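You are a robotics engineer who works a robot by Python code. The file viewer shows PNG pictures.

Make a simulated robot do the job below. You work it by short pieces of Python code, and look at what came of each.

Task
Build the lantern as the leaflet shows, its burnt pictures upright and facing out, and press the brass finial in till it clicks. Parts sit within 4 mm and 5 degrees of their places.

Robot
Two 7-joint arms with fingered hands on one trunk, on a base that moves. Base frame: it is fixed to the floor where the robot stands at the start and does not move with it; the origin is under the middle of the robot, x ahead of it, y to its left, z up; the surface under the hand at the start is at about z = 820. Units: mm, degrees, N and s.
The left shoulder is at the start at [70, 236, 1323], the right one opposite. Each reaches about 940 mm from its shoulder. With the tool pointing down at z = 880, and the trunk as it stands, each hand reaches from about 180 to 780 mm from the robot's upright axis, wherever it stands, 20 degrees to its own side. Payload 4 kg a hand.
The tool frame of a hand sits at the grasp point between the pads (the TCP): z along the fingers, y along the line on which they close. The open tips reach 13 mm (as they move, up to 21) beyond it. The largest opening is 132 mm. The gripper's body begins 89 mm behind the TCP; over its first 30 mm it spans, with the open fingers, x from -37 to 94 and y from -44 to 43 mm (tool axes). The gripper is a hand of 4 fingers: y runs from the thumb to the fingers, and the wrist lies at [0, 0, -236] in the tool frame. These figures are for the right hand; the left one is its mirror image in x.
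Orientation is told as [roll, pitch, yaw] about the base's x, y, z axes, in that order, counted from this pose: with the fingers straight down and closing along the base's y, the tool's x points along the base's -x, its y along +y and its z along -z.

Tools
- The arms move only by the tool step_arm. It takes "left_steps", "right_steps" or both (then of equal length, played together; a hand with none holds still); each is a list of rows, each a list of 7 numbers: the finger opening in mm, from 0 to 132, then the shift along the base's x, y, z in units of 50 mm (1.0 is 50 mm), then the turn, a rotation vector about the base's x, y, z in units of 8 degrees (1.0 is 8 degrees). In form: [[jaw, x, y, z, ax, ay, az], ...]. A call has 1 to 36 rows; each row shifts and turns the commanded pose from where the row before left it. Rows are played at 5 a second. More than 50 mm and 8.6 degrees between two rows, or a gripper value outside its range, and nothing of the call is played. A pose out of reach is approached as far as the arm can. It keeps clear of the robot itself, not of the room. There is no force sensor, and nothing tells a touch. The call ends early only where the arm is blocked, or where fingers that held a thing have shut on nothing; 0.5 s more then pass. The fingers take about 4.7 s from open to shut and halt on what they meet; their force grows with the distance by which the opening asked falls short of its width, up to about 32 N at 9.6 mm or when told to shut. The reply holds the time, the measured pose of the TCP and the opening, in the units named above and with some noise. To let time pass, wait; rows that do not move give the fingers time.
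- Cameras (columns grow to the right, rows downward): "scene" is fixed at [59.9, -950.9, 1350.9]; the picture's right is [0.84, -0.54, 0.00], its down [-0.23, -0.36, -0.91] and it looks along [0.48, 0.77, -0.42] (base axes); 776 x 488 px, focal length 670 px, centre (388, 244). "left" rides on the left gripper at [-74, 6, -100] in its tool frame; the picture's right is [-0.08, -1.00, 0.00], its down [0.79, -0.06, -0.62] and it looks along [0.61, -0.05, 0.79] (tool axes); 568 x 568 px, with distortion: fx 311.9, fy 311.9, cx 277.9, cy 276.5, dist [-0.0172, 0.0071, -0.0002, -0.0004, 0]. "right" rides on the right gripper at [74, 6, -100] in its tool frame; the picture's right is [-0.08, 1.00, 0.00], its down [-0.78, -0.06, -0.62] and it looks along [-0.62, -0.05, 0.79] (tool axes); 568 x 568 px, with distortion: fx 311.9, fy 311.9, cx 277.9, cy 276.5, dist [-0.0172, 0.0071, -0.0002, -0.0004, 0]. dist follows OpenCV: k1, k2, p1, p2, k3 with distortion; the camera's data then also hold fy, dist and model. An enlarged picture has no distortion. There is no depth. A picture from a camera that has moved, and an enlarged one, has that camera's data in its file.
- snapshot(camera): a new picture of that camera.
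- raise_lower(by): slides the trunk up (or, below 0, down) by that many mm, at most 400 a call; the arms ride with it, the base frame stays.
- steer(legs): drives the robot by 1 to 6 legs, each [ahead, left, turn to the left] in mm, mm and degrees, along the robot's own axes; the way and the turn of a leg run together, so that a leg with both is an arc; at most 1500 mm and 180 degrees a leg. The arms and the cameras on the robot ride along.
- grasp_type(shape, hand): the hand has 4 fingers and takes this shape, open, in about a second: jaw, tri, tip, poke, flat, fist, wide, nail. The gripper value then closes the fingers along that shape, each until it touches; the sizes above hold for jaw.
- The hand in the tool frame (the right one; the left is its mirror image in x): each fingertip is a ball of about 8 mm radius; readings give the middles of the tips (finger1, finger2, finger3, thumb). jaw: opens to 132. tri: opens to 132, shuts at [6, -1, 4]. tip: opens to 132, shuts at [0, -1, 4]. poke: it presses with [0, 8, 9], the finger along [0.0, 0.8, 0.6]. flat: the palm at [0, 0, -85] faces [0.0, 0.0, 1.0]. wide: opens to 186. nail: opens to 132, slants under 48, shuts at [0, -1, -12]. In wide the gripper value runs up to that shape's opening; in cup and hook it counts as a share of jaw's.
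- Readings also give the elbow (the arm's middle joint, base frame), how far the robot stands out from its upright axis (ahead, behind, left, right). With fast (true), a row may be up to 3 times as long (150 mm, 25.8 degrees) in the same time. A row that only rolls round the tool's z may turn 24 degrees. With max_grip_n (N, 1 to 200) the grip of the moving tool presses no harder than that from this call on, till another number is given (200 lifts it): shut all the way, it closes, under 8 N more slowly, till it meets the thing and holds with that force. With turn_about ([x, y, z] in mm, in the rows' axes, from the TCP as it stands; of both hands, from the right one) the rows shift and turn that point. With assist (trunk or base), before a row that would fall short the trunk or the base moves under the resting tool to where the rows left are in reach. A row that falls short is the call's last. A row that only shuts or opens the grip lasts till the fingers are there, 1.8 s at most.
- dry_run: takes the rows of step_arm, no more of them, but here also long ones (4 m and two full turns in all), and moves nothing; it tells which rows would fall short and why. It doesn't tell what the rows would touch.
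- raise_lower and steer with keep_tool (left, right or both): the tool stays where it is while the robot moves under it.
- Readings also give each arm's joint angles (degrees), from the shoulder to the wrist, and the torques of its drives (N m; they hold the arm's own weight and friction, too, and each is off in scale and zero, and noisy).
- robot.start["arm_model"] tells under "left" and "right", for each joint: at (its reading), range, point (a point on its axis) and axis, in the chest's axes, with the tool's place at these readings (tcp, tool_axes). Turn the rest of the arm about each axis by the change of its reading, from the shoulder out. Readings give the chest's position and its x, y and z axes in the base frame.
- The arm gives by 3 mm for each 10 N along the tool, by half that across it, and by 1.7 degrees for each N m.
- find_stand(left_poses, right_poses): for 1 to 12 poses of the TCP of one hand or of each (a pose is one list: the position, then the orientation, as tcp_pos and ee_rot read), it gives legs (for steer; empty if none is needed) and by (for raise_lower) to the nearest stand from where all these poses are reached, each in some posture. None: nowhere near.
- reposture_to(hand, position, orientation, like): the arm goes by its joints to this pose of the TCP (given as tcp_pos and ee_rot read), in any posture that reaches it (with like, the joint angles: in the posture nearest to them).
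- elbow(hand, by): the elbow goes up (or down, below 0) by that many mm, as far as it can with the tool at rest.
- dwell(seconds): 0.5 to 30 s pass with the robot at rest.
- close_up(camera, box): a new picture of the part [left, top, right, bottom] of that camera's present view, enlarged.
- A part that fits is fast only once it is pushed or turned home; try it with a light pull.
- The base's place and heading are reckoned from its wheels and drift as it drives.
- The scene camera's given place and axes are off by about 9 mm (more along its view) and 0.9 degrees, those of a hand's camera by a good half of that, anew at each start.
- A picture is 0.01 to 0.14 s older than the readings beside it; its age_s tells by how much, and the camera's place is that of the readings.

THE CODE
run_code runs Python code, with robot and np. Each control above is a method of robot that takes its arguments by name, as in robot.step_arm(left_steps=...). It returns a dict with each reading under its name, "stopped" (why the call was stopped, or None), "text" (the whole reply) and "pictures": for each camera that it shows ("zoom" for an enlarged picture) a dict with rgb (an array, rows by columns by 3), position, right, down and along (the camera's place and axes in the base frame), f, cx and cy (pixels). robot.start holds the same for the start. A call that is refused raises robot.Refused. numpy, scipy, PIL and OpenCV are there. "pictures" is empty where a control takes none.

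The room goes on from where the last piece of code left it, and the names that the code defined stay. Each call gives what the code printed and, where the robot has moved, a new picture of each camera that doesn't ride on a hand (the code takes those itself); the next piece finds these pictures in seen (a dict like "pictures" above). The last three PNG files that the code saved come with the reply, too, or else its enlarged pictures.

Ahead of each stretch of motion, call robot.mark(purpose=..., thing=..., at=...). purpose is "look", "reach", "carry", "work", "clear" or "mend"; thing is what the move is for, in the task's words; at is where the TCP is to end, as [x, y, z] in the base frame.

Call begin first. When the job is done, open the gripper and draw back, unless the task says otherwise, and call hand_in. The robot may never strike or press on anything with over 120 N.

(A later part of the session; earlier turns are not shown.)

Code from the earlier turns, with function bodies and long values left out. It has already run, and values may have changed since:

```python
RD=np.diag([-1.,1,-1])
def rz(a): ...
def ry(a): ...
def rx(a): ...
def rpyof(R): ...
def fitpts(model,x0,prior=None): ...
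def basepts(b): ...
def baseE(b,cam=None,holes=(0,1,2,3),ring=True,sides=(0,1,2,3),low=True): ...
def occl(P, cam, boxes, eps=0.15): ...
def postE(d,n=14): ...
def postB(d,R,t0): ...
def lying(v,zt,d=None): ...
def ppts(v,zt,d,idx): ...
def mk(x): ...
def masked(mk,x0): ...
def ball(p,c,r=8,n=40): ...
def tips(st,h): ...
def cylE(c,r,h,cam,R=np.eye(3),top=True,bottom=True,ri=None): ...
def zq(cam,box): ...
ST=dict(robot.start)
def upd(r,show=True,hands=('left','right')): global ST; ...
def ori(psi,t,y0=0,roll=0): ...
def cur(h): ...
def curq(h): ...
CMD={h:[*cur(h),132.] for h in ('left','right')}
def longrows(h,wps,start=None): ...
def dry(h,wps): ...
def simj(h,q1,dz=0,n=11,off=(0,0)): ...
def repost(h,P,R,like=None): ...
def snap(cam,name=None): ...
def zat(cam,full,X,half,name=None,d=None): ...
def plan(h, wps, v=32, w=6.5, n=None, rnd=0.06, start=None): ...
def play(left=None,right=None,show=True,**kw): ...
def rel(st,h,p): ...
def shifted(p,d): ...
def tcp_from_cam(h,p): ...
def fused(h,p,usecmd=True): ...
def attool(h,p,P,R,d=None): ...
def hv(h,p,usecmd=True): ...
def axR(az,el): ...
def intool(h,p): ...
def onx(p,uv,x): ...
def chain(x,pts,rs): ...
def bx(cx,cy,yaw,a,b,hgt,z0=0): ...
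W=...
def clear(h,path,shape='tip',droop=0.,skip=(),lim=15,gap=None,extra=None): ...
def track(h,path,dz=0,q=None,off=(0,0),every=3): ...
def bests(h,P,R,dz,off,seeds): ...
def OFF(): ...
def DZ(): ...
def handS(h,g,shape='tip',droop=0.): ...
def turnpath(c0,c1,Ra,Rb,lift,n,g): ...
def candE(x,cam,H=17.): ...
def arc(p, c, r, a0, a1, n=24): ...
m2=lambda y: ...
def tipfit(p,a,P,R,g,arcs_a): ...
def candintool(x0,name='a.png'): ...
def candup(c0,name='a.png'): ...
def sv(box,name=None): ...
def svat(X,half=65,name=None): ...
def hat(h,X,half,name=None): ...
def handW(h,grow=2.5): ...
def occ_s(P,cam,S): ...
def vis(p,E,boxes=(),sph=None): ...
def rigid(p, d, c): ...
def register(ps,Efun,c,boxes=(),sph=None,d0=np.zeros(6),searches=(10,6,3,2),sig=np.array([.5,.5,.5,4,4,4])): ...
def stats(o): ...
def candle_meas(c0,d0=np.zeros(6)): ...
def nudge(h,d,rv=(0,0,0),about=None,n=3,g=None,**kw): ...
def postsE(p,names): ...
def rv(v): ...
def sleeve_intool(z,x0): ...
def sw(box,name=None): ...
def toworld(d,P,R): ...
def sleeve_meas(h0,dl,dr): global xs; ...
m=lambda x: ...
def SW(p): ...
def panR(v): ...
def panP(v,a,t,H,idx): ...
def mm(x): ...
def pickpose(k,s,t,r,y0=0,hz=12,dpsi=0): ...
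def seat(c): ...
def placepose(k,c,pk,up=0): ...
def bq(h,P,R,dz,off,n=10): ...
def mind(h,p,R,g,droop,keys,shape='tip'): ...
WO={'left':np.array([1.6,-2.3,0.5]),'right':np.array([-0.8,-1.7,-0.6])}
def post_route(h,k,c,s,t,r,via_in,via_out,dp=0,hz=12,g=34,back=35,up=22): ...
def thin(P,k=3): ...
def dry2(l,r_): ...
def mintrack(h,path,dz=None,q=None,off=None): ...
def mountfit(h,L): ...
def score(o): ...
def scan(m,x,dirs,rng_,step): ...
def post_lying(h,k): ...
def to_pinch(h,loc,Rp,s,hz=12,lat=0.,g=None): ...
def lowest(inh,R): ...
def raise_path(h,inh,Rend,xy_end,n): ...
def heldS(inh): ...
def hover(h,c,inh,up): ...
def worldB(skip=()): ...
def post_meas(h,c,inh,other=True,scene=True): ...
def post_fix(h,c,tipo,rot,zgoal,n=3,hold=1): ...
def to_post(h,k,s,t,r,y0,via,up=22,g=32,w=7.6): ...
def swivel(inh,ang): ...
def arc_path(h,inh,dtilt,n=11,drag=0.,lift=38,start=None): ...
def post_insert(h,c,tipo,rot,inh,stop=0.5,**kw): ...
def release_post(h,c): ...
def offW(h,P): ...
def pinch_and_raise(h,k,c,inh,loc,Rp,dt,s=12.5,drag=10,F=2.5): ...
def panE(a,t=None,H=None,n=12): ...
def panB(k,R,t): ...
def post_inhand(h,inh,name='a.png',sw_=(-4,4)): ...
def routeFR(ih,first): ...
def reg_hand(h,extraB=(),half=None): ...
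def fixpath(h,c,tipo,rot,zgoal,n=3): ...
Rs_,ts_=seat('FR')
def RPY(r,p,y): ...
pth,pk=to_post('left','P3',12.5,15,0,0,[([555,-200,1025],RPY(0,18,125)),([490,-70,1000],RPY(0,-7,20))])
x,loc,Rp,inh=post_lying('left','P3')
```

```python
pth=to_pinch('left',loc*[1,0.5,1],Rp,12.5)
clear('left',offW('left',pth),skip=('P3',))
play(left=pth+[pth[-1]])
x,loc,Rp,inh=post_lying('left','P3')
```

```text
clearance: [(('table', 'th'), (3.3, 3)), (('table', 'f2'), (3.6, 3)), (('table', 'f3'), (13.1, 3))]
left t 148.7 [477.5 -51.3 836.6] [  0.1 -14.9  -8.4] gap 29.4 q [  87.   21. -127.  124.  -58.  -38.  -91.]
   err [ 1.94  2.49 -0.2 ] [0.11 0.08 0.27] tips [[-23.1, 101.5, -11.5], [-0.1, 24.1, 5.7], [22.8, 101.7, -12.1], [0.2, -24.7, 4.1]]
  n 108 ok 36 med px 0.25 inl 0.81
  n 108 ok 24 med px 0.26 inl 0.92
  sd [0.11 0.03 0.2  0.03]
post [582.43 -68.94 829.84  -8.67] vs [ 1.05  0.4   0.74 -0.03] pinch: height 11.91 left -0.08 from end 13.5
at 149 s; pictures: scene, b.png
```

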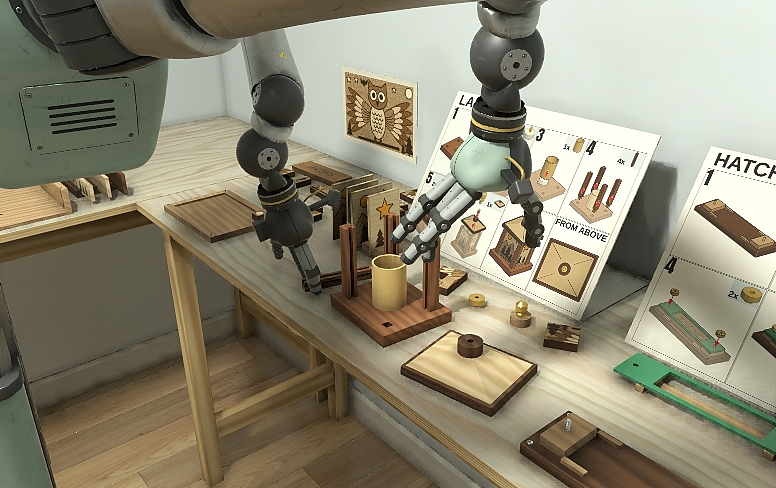

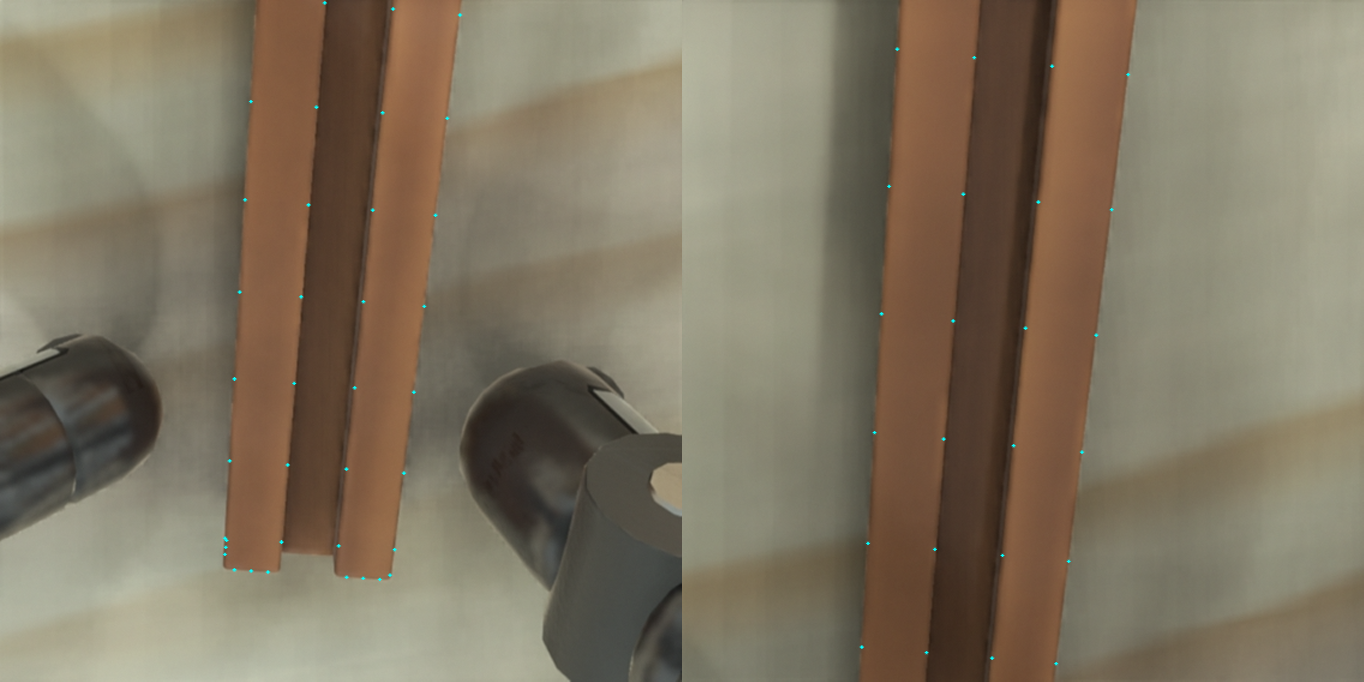

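```python
for drag in (10,30,50):
    A,inhp=arc_path('left',inh,38,drag=drag); print(drag,A[-4][0],A[-1][0],rpyof(A[-1][1]))
    clear('left',offW('left',A[2:]),gap=16,droop=.4,skip=('P3',)); mintrack('left',A)
H=hover('left','NR',inhp,0); print(H[0],rpyof(H[1])); clear('left',offW('left',[(H[0],H[1],0)]),gap=16,droop=.8,skip=('P3',),lim=30)
```

```text
10 [588.72 -71.33 950.8 ] [588.72 -71.33 983.8 ] [ 0.11 23.   -8.64]
clearance: [(('panB', 'f1'), (-3.1, 7)), (('panA', 'f1'), (12.1, 8))]
   margins [21, 21, 20, 20, 20, 20, 21, 21, 20, 20, 16, 15, 15, 15] [ 109.    4. -132.   80.  -64.   46. -118.]
30 [568.96 -68.27 950.8 ] [568.96 -68.27 983.8 ] [ 0.11 23.   -8.64]
clearance: [(('panB', 'f1'), (-2.3, 8))]
   margins [21, 21, 20, 20, 20, 20, 21, 21, 20, 20, 18, 17, 17, 17] [ 109.    7. -130.   86.  -64.   43. -115.]
50 [549.19 -65.2  950.8 ] [549.19 -65.2  983.8 ] [ 0.11 23.   -8.64]
clearance: [(('panB', 'f1'), (6.0, 8))]
   margins [20, 20, 20, 20, 20, 20, 21, 21, 21, 20, 19, 19, 19, 19] [ 110.    9. -128.   91.  -63.   40. -112.]
[ 504.15 -242.46  950.06] [ 0.18 27.   92.42]
clearance: [(('postFR', 'th'), (27.8, 0))]
at 149 s; pictures: none, as the robot has not moved
```

```python
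A,inhp=arc_path('left',inh,0,drag=58); print([np.round(a[0]) for a in A])
clear('left',offW('left',A[2:]),gap=16,droop=.4,skip=('P3',),lim=25); mintrack('left',A)
def pinch_and_raise(h,k,c,inh,loc,Rp,dt,s=12.5,drag=10,F=2.5):
    p,R,g=CMD[h]; d=Rp@[0,-loc[1],120-s-loc[2]]; q=p+d; inh=(inh[0],inh[1]-R.T@d)
    A,inhp=arc_path(h,inh,dt,drag=drag,start=(q,R,0)); assert 'every row' in dry(h,A)['text']
    play(**{h:[(q,R,21),(q,R,0)]},max_grip_n=F)
    if ST[h+'_finger_gap']>18: play(**{h:[(q,R,0)]*3})
    assert 12<ST[h+'_finger_gap']<18.5
    del W[k]
    robot.mark(purpose='carry',thing='post to its hole in the base',at=[float(v) for v in hover(h,c,inhp,0)[0]])
    play(**{h:A}); svat(CMD[h][0]-[0,0,55],80,'c.png')
    return post_inhand(h,inhp,'b.png',(-50,8))
inh1=pinch_and_raise('left','P3','NR',inh,loc,Rp,0,s=13,drag=58,F=2.2)
Rn=cur('left')[1]@inh1[0]; print('elev',np.degrees(np.arcsin(Rn[2,2])))
```

```text
[array([474., -54., 842.]), array([473., -53., 853.]), array([472., -53., 869.]), array([474., -54., 885.]), array([479., -54., 900.]), array([485., -55., 914.]), array([494., -57., 925.]), array([503., -58., 934.]), array([515., -60., 941.]), array([526., -62., 947.]), array([539., -64., 951.]), array([539., -64., 964.]), array([539., -64., 977.]), array([539., -64., 984.])]
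clearance: [(('panB', 'f1'), (24.2, 8)), (('postNL', 'th'), (24.9, 5))]
   margins [20, 18, 16, 14, 13, 13, 13, 14, 15, 17, 19, 18, 17, 16] [ 109.   23. -119.  128.  -63.  -13.  -88.]
every row is in reach
left t 150.6 [477.1 -51.8 837. ] [  0.2 -14.9  -8.4] gap 14.2 q [  87.   21. -127.  124.  -58.  -38.  -90.]
   err [2.02 1.83 0.2 ] [0.21 0.07 0.3 ] tips [[-22.7, 96.8, -7.5], [0.2, 15.0, 5.0], [23.5, 99.0, -8.6], [0.4, -17.6, 4.2]]
left t 153.8 [541.4 -61.5 984. ] [  0.2 -15.   -8.4] gap 14.6 q [ 106.   25. -114.  128.  -68.  -15.  -88.]
   err [ 2.7   1.99 -0.49] [ 0.19 -0.03  0.3 ] tips [[-23.3, 95.4, -5.9], [0.2, 15.0, 5.0], [23.4, 98.7, -8.2], [0.4, -17.6, 4.2]]
  n 137 ok 90 med px 0.28 inl 0.96
  n 137 ok 95 med px 0.25 inl 0.98
  n 137 ok 7 med px 0.13 inl 1.00
  sd [0.02 0.07 0.19 0.17 0.02 0.13]
in-hand change (about g1,g2,axis; shift) [ -1.4  -21.67  -0.28   0.03  -0.02  -0.39]
elev 64.30163956083541
at 154 s; pictures: scene, c.png, b.png
```

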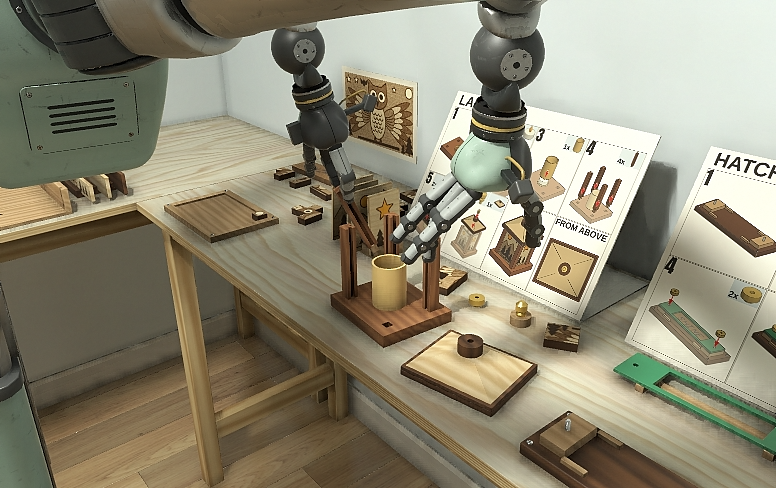

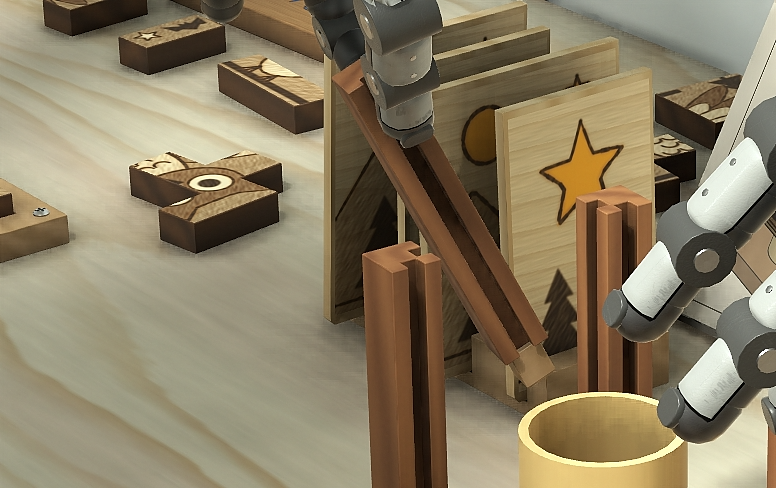

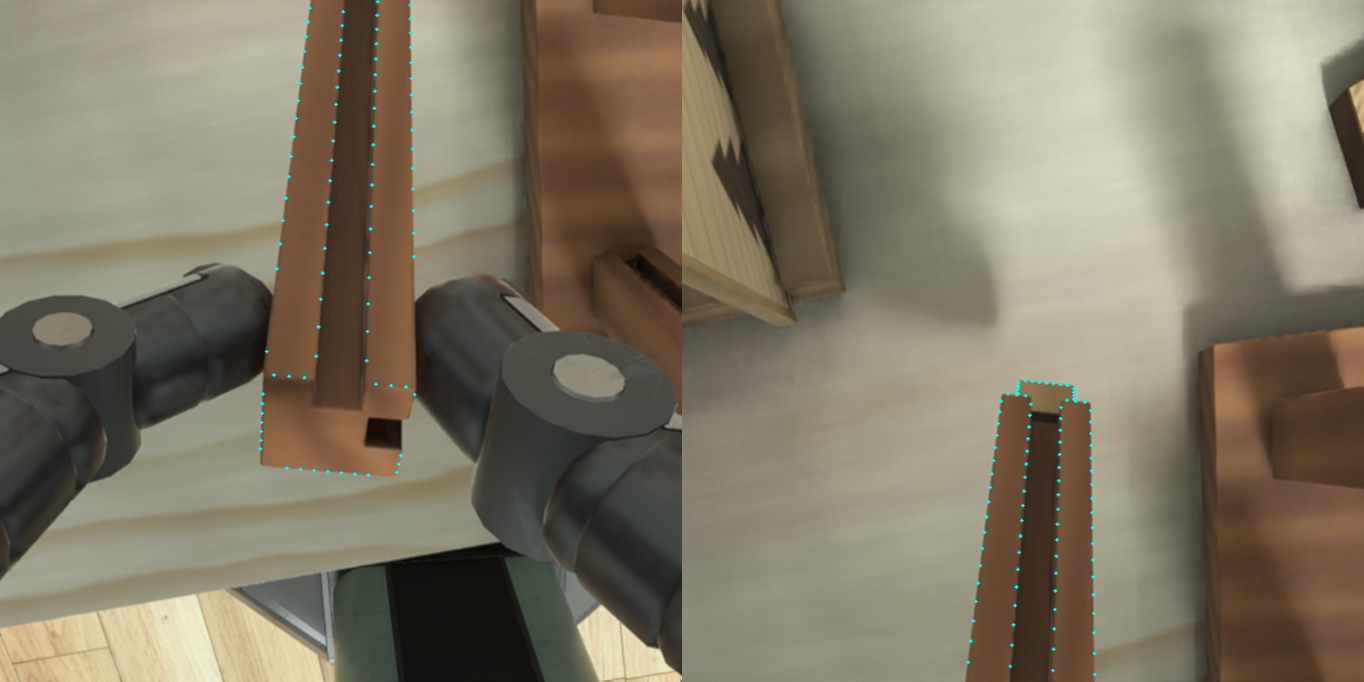

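```python
H=hover('left','NR',inh1,14.3+7); p,R,g=CMD['left']; print(H[0],rpyof(H[1]))
pit=rpyof(H[1])[1]
pth=plan('left',[([470,-85,992],RPY(0,pit*0.7,18),0),([445,-160,992],RPY(0,pit,55),0),([470,-232,985],RPY(0,pit,85),0),(H[0],H[1],0)])
clear('left',offW('left',pth),gap=16,droop=.6,extra=heldS(inh1),lim=30); mintrack('left',pth); r=dry('left',pth)
if 'every row' in r['text']:
    play(left=[(p,R,0)]+pth+[pth[-1]],max_grip_n=4)
    inh2=post_inhand('left',inh1,'b.png',(-6,6))
    tipo,rot,inh3=post_meas('left','NR',inh2)
```

```text
[ 504.18 -243.56  972.62] [ 1.56 10.66 92.95]
clearance: [(('base', 'held'), (5.4, 18)), (('postNL', 'held'), (21.9, 8)), (('table', 'held'), (25.4, 18)), (('sleeve2', 'held'), (27.2, 18)), (('sleeve3', 'held'), (27.2, 18)), (('postNL', 'th'), (27.7, 8))]
   margins [17, 17, 18, 19, 20, 21, 21, 21, 21, 21, 21, 21, 22, 24, 26, 26, 26, 26, 26] [ 101.    4. -110.  106.  -58.    4.   15.]
every row is in reach
left t 158.3 [ 505.1 -242.3  972.3] [ 1.5 10.4 93.1] gap 15.2 q [  93.    6. -100.  106.  -69.   -1.   12.]
   err [ 0.92  1.26 -0.32] [ 0.27 -0.04  0.16] tips [[-23.0, 85.8, -1.3], [0.2, 15.0, 5.0], [23.3, 87.1, -1.2], [-0.3, -16.5, 2.9]]
  n 142 ok 78 med px 0.63 inl 0.65
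  n 142 ok 65 med px 0.51 inl 0.55
  n 142 ok 7 med px 0.09 inl 0.86
  sd [0.03 0.08 0.3  0.21 0.03 0.16]
in-hand change (about g1,g2,axis; shift) [-1.29  0.3  -0.1   0.66  0.21  0.6 ]
left reg [-0.08 -0.03  0.03  0.89  3.95  0.52]  n 62 ok 36 med 0.09 inl 1.00
right reg [-0.3  -0.08 -0.23  1.9   0.78  0.52]  n 74 ok 74 med 0.13 inl 1.00
  n 133 ok 64 med px 0.48 inl 0.84
  n 133 ok 122 med px 0.45 inl 0.80
  n 123 ok 90 med px 0.35 inl 0.91
  n 123 ok 61 med px 0.38 inl 0.90
  n 152 ok 96 med px 0.62 inl 0.71
  n 152 ok 116 med px 0.54 inl 0.78
  sd [0.01 0.02 0.06 0.01 0.04 0.02]
x [-0.26 -3.59  0.58  0.13 -1.31 -0.81] 
TIP off [1.98 7.78 6.74] rot [ 3.42 -1.46  0.65]
at 158 s; pictures: scene, b.png, a.png
```

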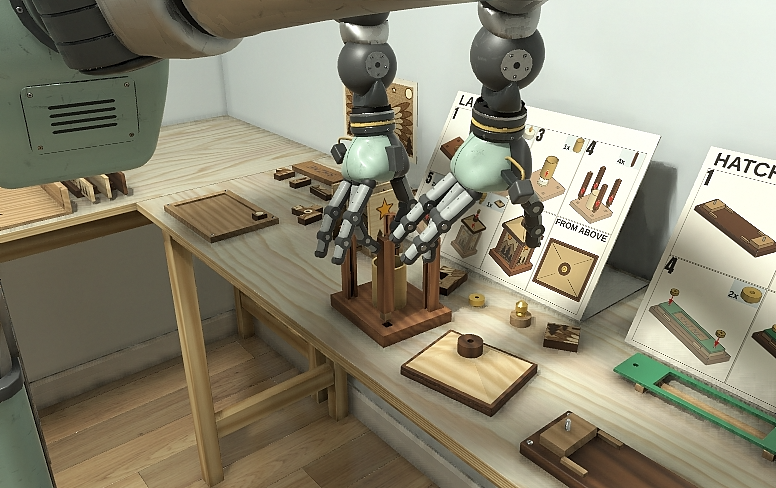

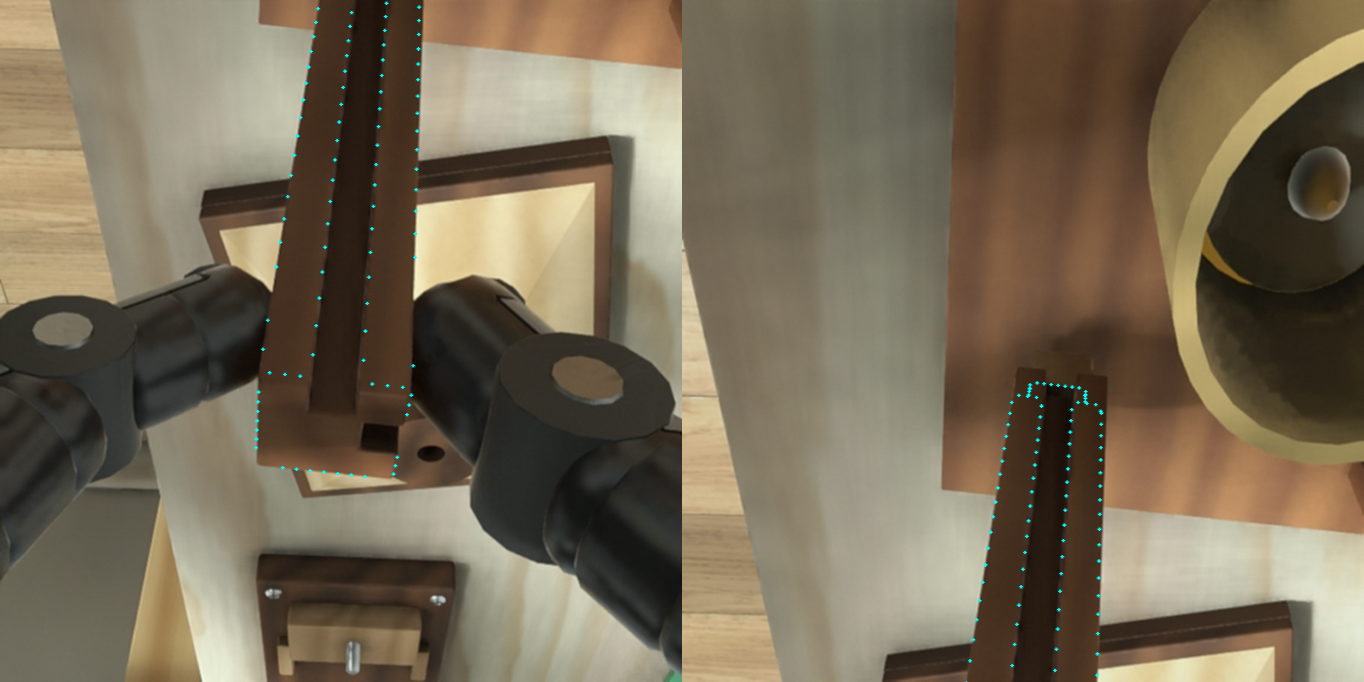

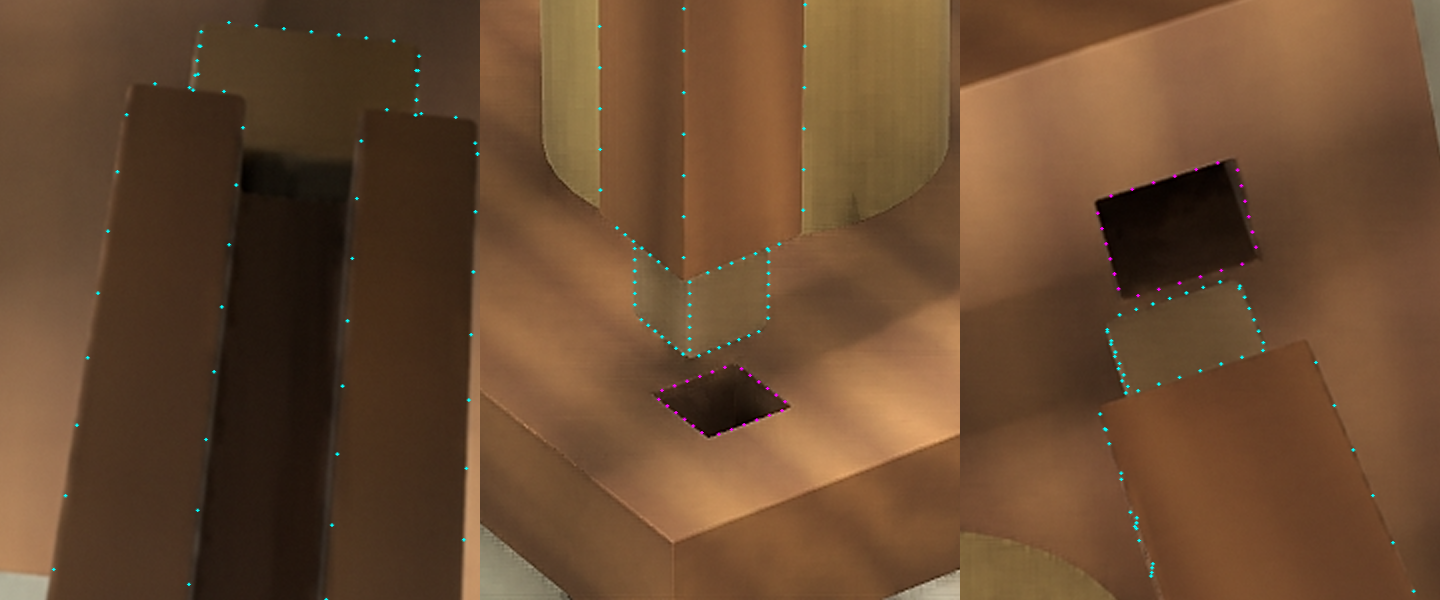

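```python
tipo,rot,inh3=post_meas('left','NR',inh3)
post_fix('left','NR',tipo,rot,3.2,n=4)
tipo,rot,inh4=post_meas('left','NR',inh3)
```

```text
left reg [-0.08 -0.02  0.02  0.88  3.96  0.54]  n 62 ok 36 med 0.11 inl 1.00
right reg [-0.3  -0.03 -0.2   1.91  0.81  0.49]  n 83 ok 83 med 0.13 inl 1.00
  n 133 ok 56 med px 0.59 inl 0.71
  n 133 ok 120 med px 0.62 inl 0.78
  n 122 ok 92 med px 0.25 inl 0.99
  n 122 ok 61 med px 0.25 inl 0.93
  n 154 ok 103 med px 0.59 inl 0.78
  n 154 ok 112 med px 0.62 inl 0.64
  sd [0.01 0.03 0.06 0.02 0.04 0.03]
x [-0.01 -0.11  0.21  0.05 -0.01 -0.05] 
TIP off [2.03 8.03 6.72] rot [ 3.53 -1.47  0.85]
left t 159.3 [ 505.3 -241.1  969.6] [ 3.1 13.8 92.6] gap 15.2 q [  91.   10. -100.  106.  -66.   -1.    8.]
   err [-0.07  2.71  0.45] [ 0.33 -0.11  0.18] tips [[-23.0, 85.8, -1.3], [0.2, 15.0, 5.0], [23.3, 87.1, -1.2], [-0.3, -16.5, 2.9]]
left reg [-0.02 -0.06 -0.03  1.66  3.76  0.57]  n 60 ok 34 med 0.10 inl 1.00
right reg [-0.29 -0.07 -0.22  1.9   1.04  0.67]  n 72 ok 72 med 0.11 inl 1.00
  n 127 ok 60 med px 0.68 inl 0.83
  n 127 ok 118 med px 0.40 inl 0.78
  n 119 ok 91 med px 0.23 inl 0.91
  n 119 ok 58 med px 0.60 inl 0.69
  n 149 ok 100 med px 0.67 inl 0.73
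  n 149 ok 110 med px 0.59 inl 0.69
  sd [0.01 0.02 0.06 0.02 0.04 0.02]
x [ 0.   -0.47 -0.42 -0.07 -0.12 -0.04] 
TIP off [0.9  1.61 4.02] rot [ 0.61 -0.13 -0.49]
at 159 s; pictures: scene, a.png
```

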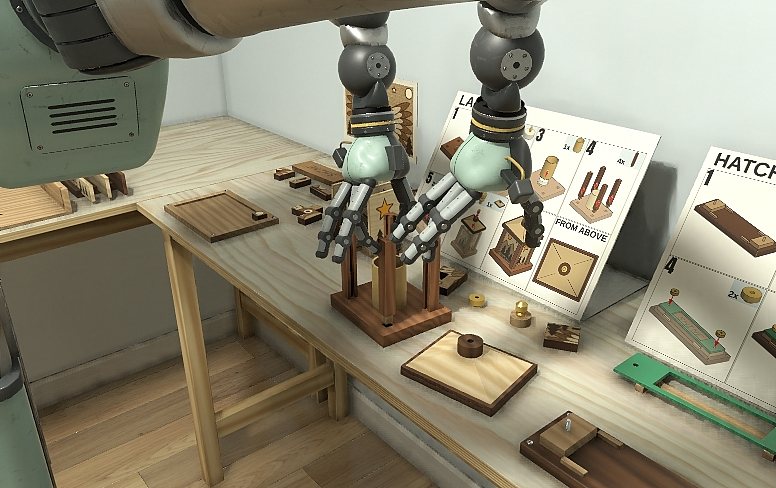

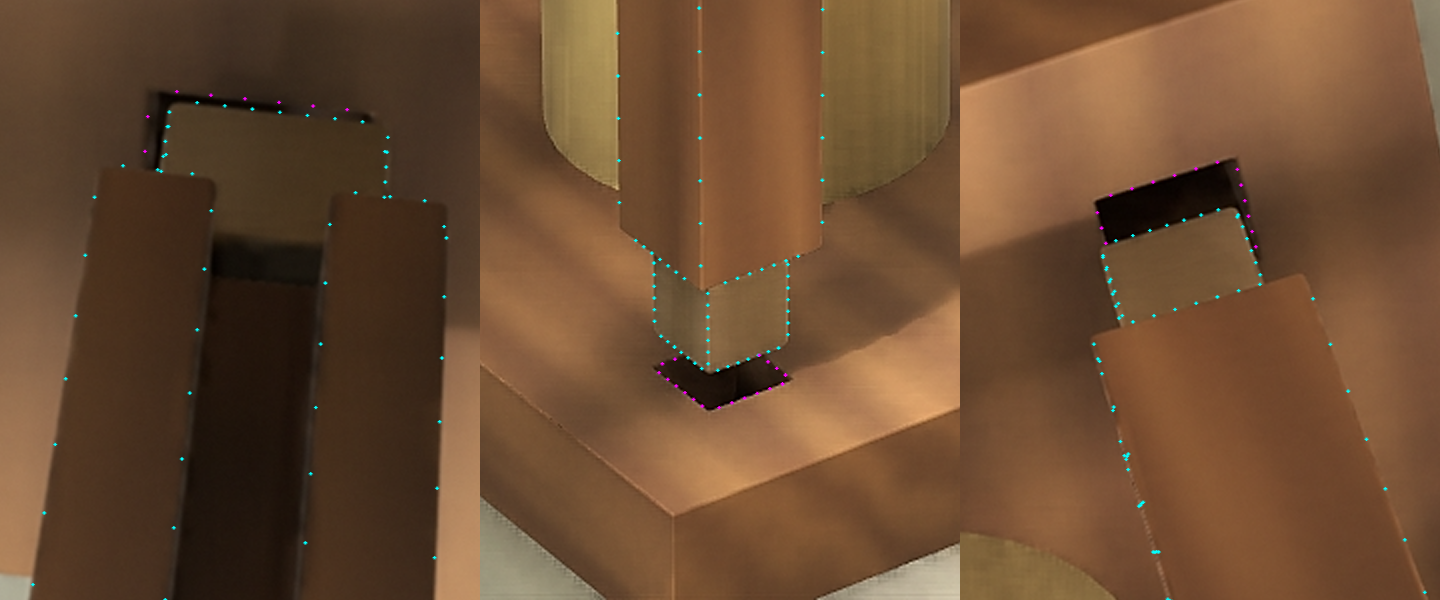

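```python
post_fix('left','NR',tipo,rot*0,2.8,n=2)
tipo,rot,inh5=post_meas('left','NR',inh4)
if np.abs(tipo[:2]).max()<0.65:
    tipo,rot,inh6=post_insert('left','NR',tipo,rot,inh5)
```

```text
left t 160.0 [ 504.9 -243.1  968.2] [ 3.1 13.8 92.4] gap 15.2 q [  91.    9. -100.  106.  -66.   -1.    8.]
   err [0.43 2.32 0.27] [ 0.33 -0.11 -0.02] tips [[-23.0, 85.8, -1.3], [0.2, 15.0, 5.0], [23.3, 87.1, -1.2], [-0.3, -16.5, 2.9]]
left reg [-0.04 -0.06  0.02  1.06  3.65  0.7 ]  n 60 ok 34 med 0.09 inl 1.00
right reg [-0.32 -0.12 -0.25  1.86  0.83  0.54]  n 63 ok 63 med 0.13 inl 1.00
  n 130 ok 58 med px 0.81 inl 0.66
  n 130 ok 115 med px 0.65 inl 0.63
  n 121 ok 91 med px 0.34 inl 0.91
  n 121 ok 60 med px 0.23 inl 0.82
  n 151 ok 99 med px 0.66 inl 0.76
  n 151 ok 112 med px 0.62 inl 0.79
  sd [0.01 0.03 0.06 0.02 0.04 0.02]
x [-0.08 -0.04 -0.42 -0.17 -0.07 -0.02] 
TIP off [-0.06 -0.09  2.64] rot [ 0.65 -0.19 -0.93]
left t 161.0 [ 506.3 -243.5  962.3] [ 3.1 13.8 92.4] gap 15.3 q [  90.    9. -101.  106.  -66.   -2.    8.]
   err [1.77 1.84 0.01] [ 0.33 -0.11 -0.02] tips [[-23.0, 85.8, -1.3], [0.2, 15.0, 5.0], [23.3, 87.1, -1.2], [-0.3, -16.5, 2.9]]
left reg [-0.05 -0.06  0.04  0.69  3.77  0.86]  n 60 ok 33 med 0.15 inl 1.00
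right reg [-0.32 -0.12 -0.25  1.84  0.88  0.58]  n 64 ok 64 med 0.13 inl 1.00
  n 122 ok 47 med px 0.50 inl 0.79
  n 122 ok 110 med px 0.48 inl 0.65
  n 109 ok 74 med px 0.21 inl 1.00
  n 109 ok 63 med px 0.42 inl 0.83
  n 140 ok 85 med px 0.37 inl 0.82
  n 140 ok 120 med px 0.39 inl 0.81
  sd [0.01 0.03 0.06 0.02 0.04 0.03]
x [0.12 0.45 1.41 0.08 0.4  3.73] 
TIP off [ 0.17 -0.99  0.81] rot [ 0.18 -0.13  0.49]
at 161 s; pictures: scene, a.png
```

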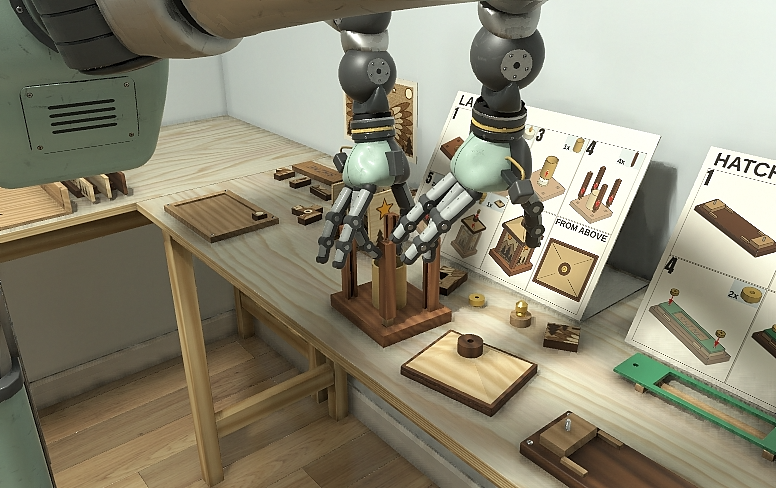

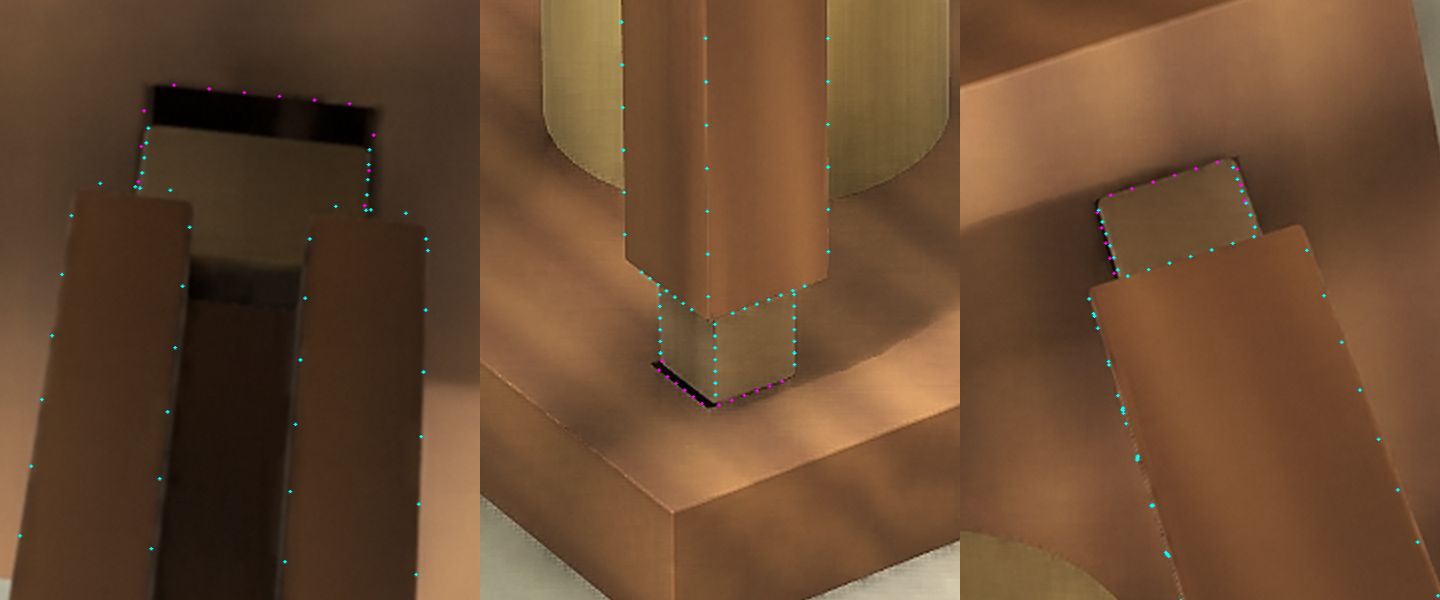

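```python
p,R,g=CMD['left']
play(left=[(p+[0,0.3,2.4],R,g),(p+[-0.1,1.0,2.4],R,g),(p+[-0.1,1.0,2.4],R,g)])
tipo,rot,inh7=post_meas('left','NR',inh6)
```

```text
left t 161.6 [ 504.3 -242.4  965.5] [ 3.  13.6 92.3] gap 15.2 q [  91.    9. -100.  106.  -66.   -1.    8.]
   err [-0.13  1.94  0.81] [ 0.53 -0.2  -0.1 ] tips [[-23.0, 85.8, -1.3], [0.2, 15.0, 5.0], [23.3, 87.1, -1.2], [-0.3, -16.7, 2.8]]
left reg [-0.04 -0.05  0.07  1.27  3.93  0.5 ]  n 58 ok 33 med 0.11 inl 1.00
right reg [-0.31 -0.12 -0.25  1.85  0.73  0.64]  n 64 ok 64 med 0.12 inl 1.00
  n 130 ok 62 med px 0.66 inl 0.73
  n 130 ok 124 med px 0.46 inl 0.71
  n 122 ok 91 med px 0.46 inl 0.85
  n 122 ok 61 med px 0.43 inl 0.84
  n 151 ok 99 med px 0.40 inl 0.72
  n 151 ok 113 med px 0.62 inl 0.68
  sd [0.01 0.02 0.06 0.02 0.04 0.02]
x [-0.1  -0.61 -0.03 -0.63 -0.04 -0.39] 
TIP off [-0.73  1.71  2.45] rot [ 0.88 -0.18  0.47]
at 162 s; pictures: scene, a.png
```

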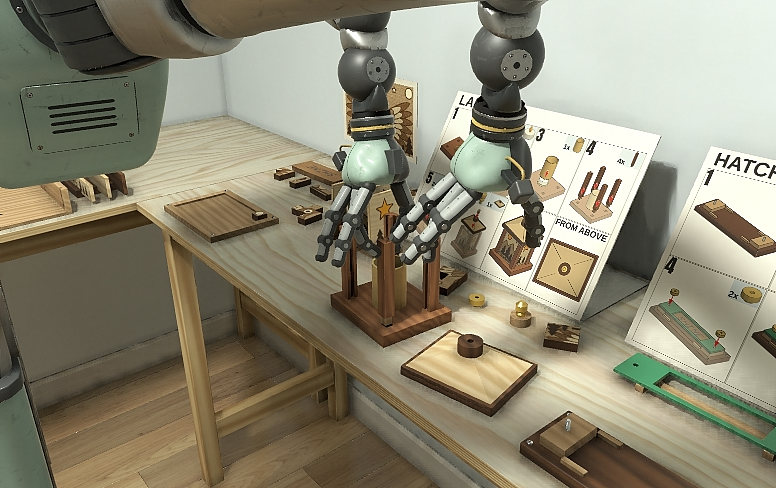

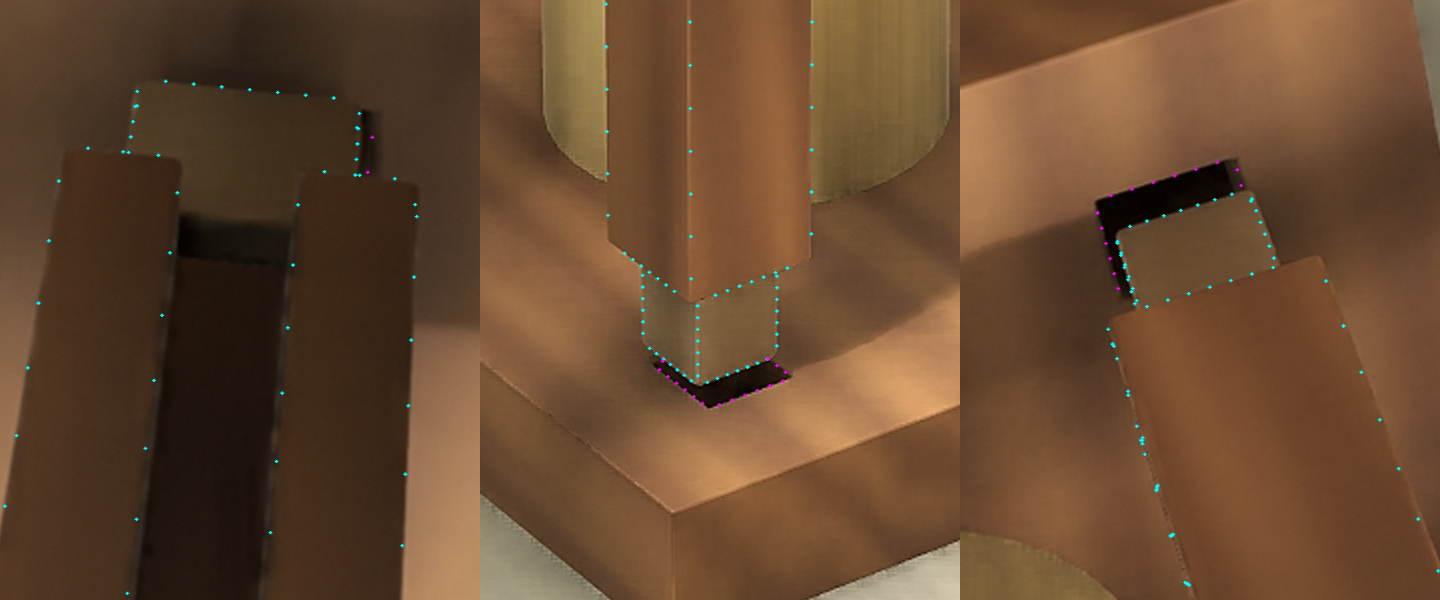

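```python
p,R,g=CMD['left']
play(left=[(p+[0.5,-1.1,-0.9],R,g)]*2)
tipo,rot,inh7=post_meas('left','NR',inh7)
```

```text
left t 162.2 [ 505.9 -243.1  963.3] [ 3.  13.9 92.4] gap 14.5 q [  91.    9. -100.  106.  -66.   -2.    8.]
   err [ 0.97  2.34 -0.49] [ 0.23 -0.21  0.  ] tips [[-23.0, 85.8, -1.3], [-0.5, 13.9, 4.9], [23.3, 87.1, -1.2], [-0.3, -16.7, 2.8]]
left reg [-0.06 -0.03 -0.05  1.17  4.06  0.62]  n 59 ok 33 med 0.10 inl 1.00
right reg [-0.32 -0.15 -0.28  1.88  0.81  0.58]  n 64 ok 64 med 0.13 inl 1.00
  n 132 ok 62 med px 0.74 inl 0.58
  n 132 ok 117 med px 0.81 inl 0.58
  n 122 ok 91 med px 0.30 inl 0.92
  n 122 ok 62 med px 0.27 inl 0.82
  n 153 ok 98 med px 0.58 inl 0.72
  n 153 ok 113 med px 0.49 inl 0.81
  sd [0.01 0.03 0.06 0.02 0.05 0.03]
x [-0.23 -0.52 -0.83 -0.65 -0.41  0.22] 
TIP off [-0.28  1.62  1.65] rot [ 1.31 -0.41 -0.44]
at 162 s; pictures: scene, a.png
```

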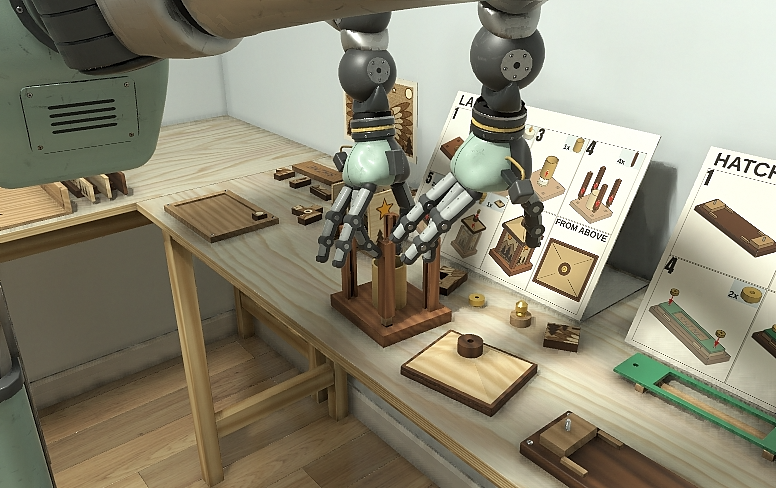

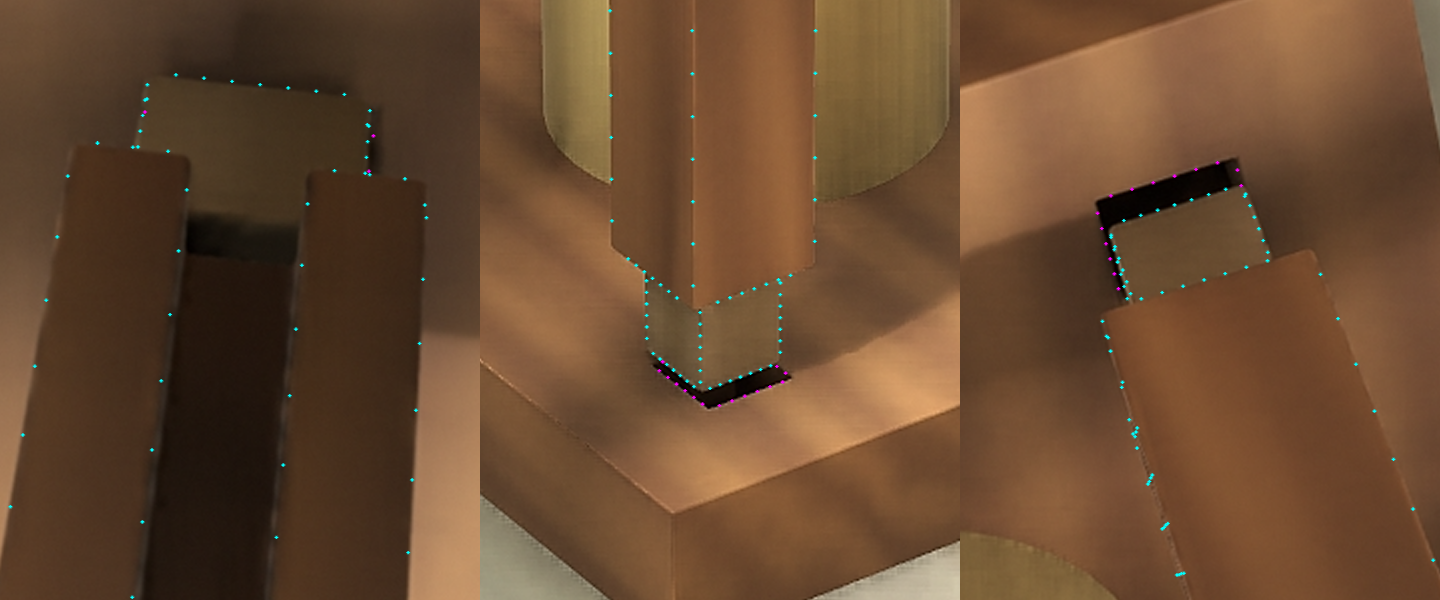

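```python
p,R,g=CMD['left']
play(left=[(p+[0.2,-1.6,-0.1],R,g)]*2)
tipo,rot,inh7=post_meas('left','NR',inh7)
```

```text
left t 162.6 [ 505.7 -245.2  963.3] [ 3.  13.7 92.4] gap 14.0 q [  91.    9. -100.  105.  -66.   -1.    8.]
   err [ 0.57  1.84 -0.39] [ 0.43 -0.2   0.  ] tips [[-23.0, 85.8, -1.3], [-0.5, 13.9, 4.9], [23.3, 87.1, -1.2], [-0.3, -16.7, 2.8]]
left reg [-0.02 -0.05  0.03  1.32  4.05  1.01]  n 61 ok 34 med 0.09 inl 1.00
right reg [-0.32 -0.11 -0.25  1.82  0.83  0.62]  n 63 ok 63 med 0.14 inl 1.00
  n 130 ok 59 med px 0.92 inl 0.56
  n 130 ok 115 med px 0.52 inl 0.63
  n 121 ok 91 med px 0.28 inl 0.93
  n 121 ok 58 med px 0.34 inl 0.83
  n 153 ok 99 med px 0.67 inl 0.76
  n 153 ok 114 med px 0.53 inl 0.79
  sd [0.01 0.03 0.06 0.02 0.04 0.03]
x [-0.1   0.6  -0.16 -0.38  0.39  0.04] 
TIP off [ 0.22 -1.3   1.68] rot [ 0.78 -0.49 -0.52]
at 163 s; pictures: scene, a.png
```

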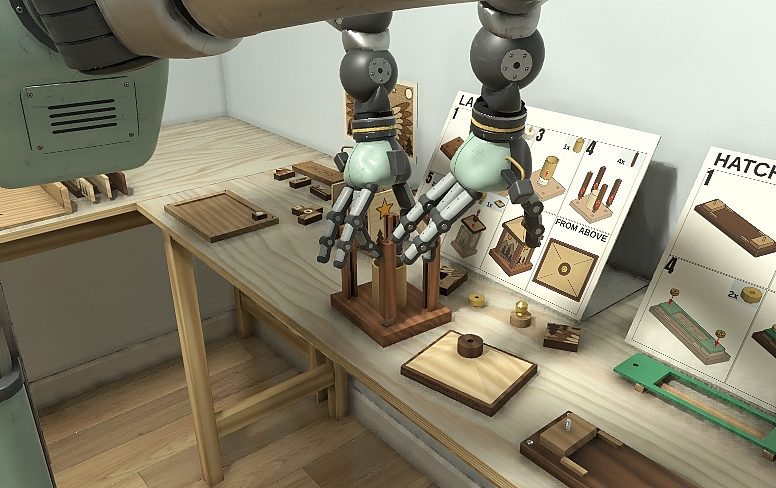

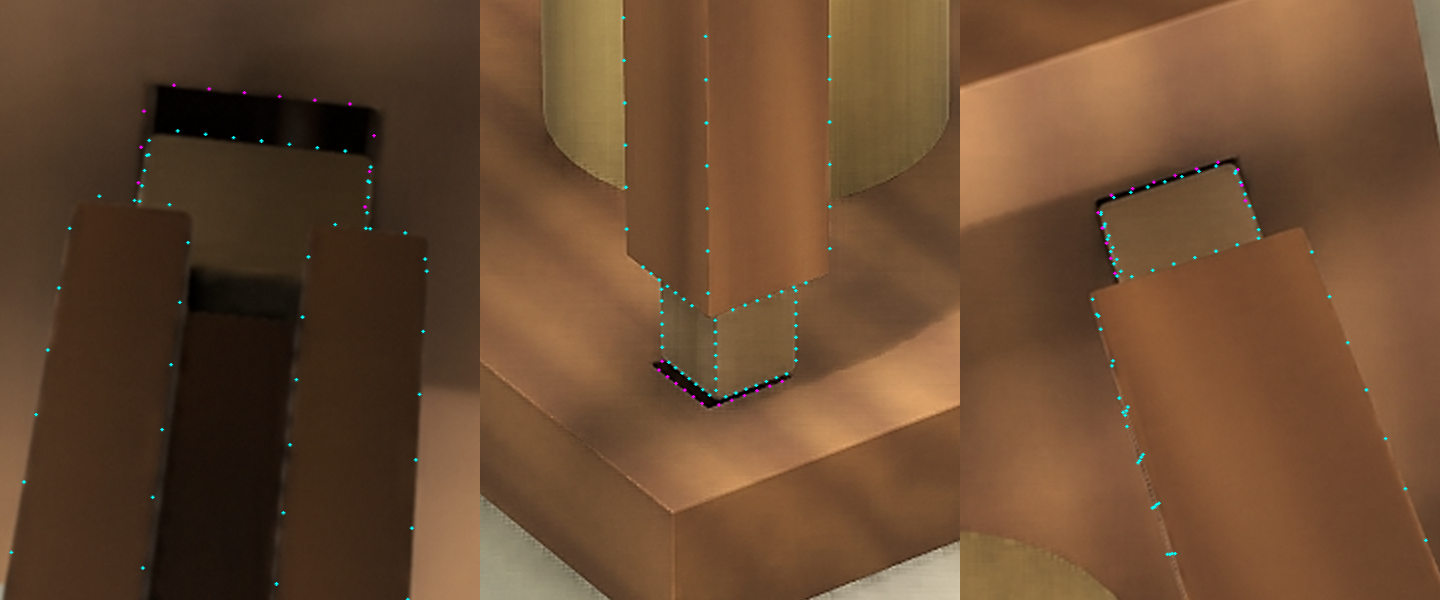

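```python
p,R,g=CMD['left']
play(left=[(p+[-0.1,0.95,0],R,g)]*2)
tipo,rot,inh7=post_meas('left','NR',inh7)
```

```text
left t 163.4 [ 505.9 -243.9  962.6] [ 3.  13.8 92.3] gap 14.1 q [  91.    9. -100.  106.  -66.   -2.    8.]
   err [ 0.87  2.19 -1.09] [ 0.33 -0.21 -0.1 ] tips [[-23.0, 85.8, -1.3], [-0.4, 13.1, 4.5], [23.3, 87.1, -1.2], [-0.3, -16.7, 2.8]]
left reg [-0.04 -0.07  0.07  0.86  4.04  1.26]  n 61 ok 34 med 0.10 inl 1.00
right reg [-0.3  -0.05 -0.19  1.82  0.78  0.63]  n 60 ok 60 med 0.12 inl 1.00
  n 132 ok 63 med px 0.69 inl 0.67
  n 132 ok 119 med px 0.29 inl 0.72
  n 122 ok 91 med px 0.31 inl 0.95
  n 122 ok 61 med px 0.37 inl 0.84
  n 155 ok 100 med px 0.68 inl 0.79
  n 155 ok 116 med px 0.53 inl 0.76
  sd [0.01 0.03 0.06 0.01 0.05 0.02]
x [ 0.04 -0.39  0.37 -0.09  0.1   0.08] 
TIP off [-0.73  0.5   1.93] rot [ 1.16 -0.49 -0.17]
at 163 s; pictures: scene, a.png
```

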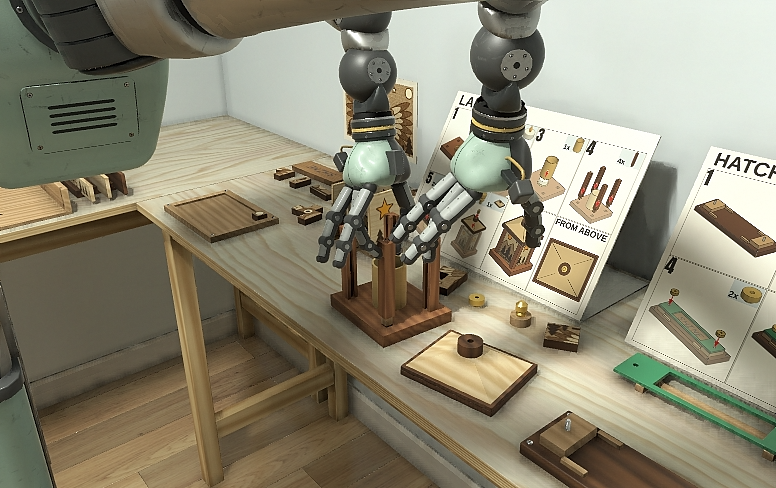

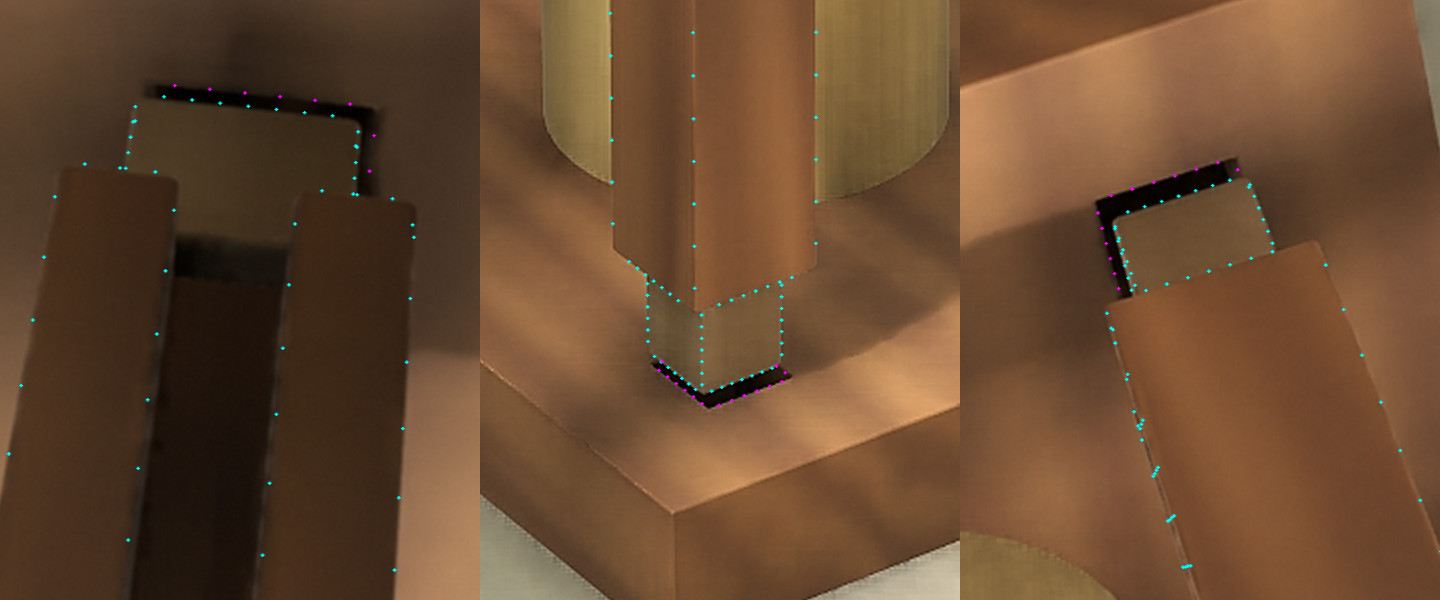

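```python
p,R,g=CMD['left']
play(left=[(p+[0.45,-0.15,-z],R,g) for z in (0.2,0.8,1.8,3.0)])
tipo,rot,inh7=post_meas('left','NR',inh7)
```

```text
left t 164.6 [ 506.1 -244.1  960.4] [ 3.  13.7 92.5] gap 14.2 q [  91.    9. -101.  105.  -65.   -1.    8.]
   err [ 0.62  2.14 -0.29] [ 0.43 -0.2   0.1 ] tips [[-23.0, 85.8, -1.3], [-0.4, 13.1, 4.5], [23.3, 87.1, -1.2], [-0.3, -16.7, 2.8]]
left reg [-0.02 -0.04 -0.01  1.57  3.77  0.64]  n 59 ok 32 med 0.12 inl 1.00
right reg [-0.32 -0.1  -0.24  1.91  0.88  0.54]  n 62 ok 62 med 0.10 inl 1.00
  n 121 ok 47 med px 0.57 inl 0.79
  n 121 ok 107 med px 0.66 inl 0.62
  n 106 ok 72 med px 0.23 inl 0.92
  n 106 ok 62 med px 0.24 inl 0.89
  n 137 ok 84 med px 0.66 inl 0.76
  n 137 ok 115 med px 0.48 inl 0.83
  sd [0.01 0.03 0.06 0.02 0.04 0.03]
x [ 0.2  -0.01 -0.22  0.38 -0.23 -0.18] 
TIP off [ 0.15  0.18 -1.62] rot [ 1.19 -0.25 -0.36]
at 165 s; pictures: scene, a.png
```

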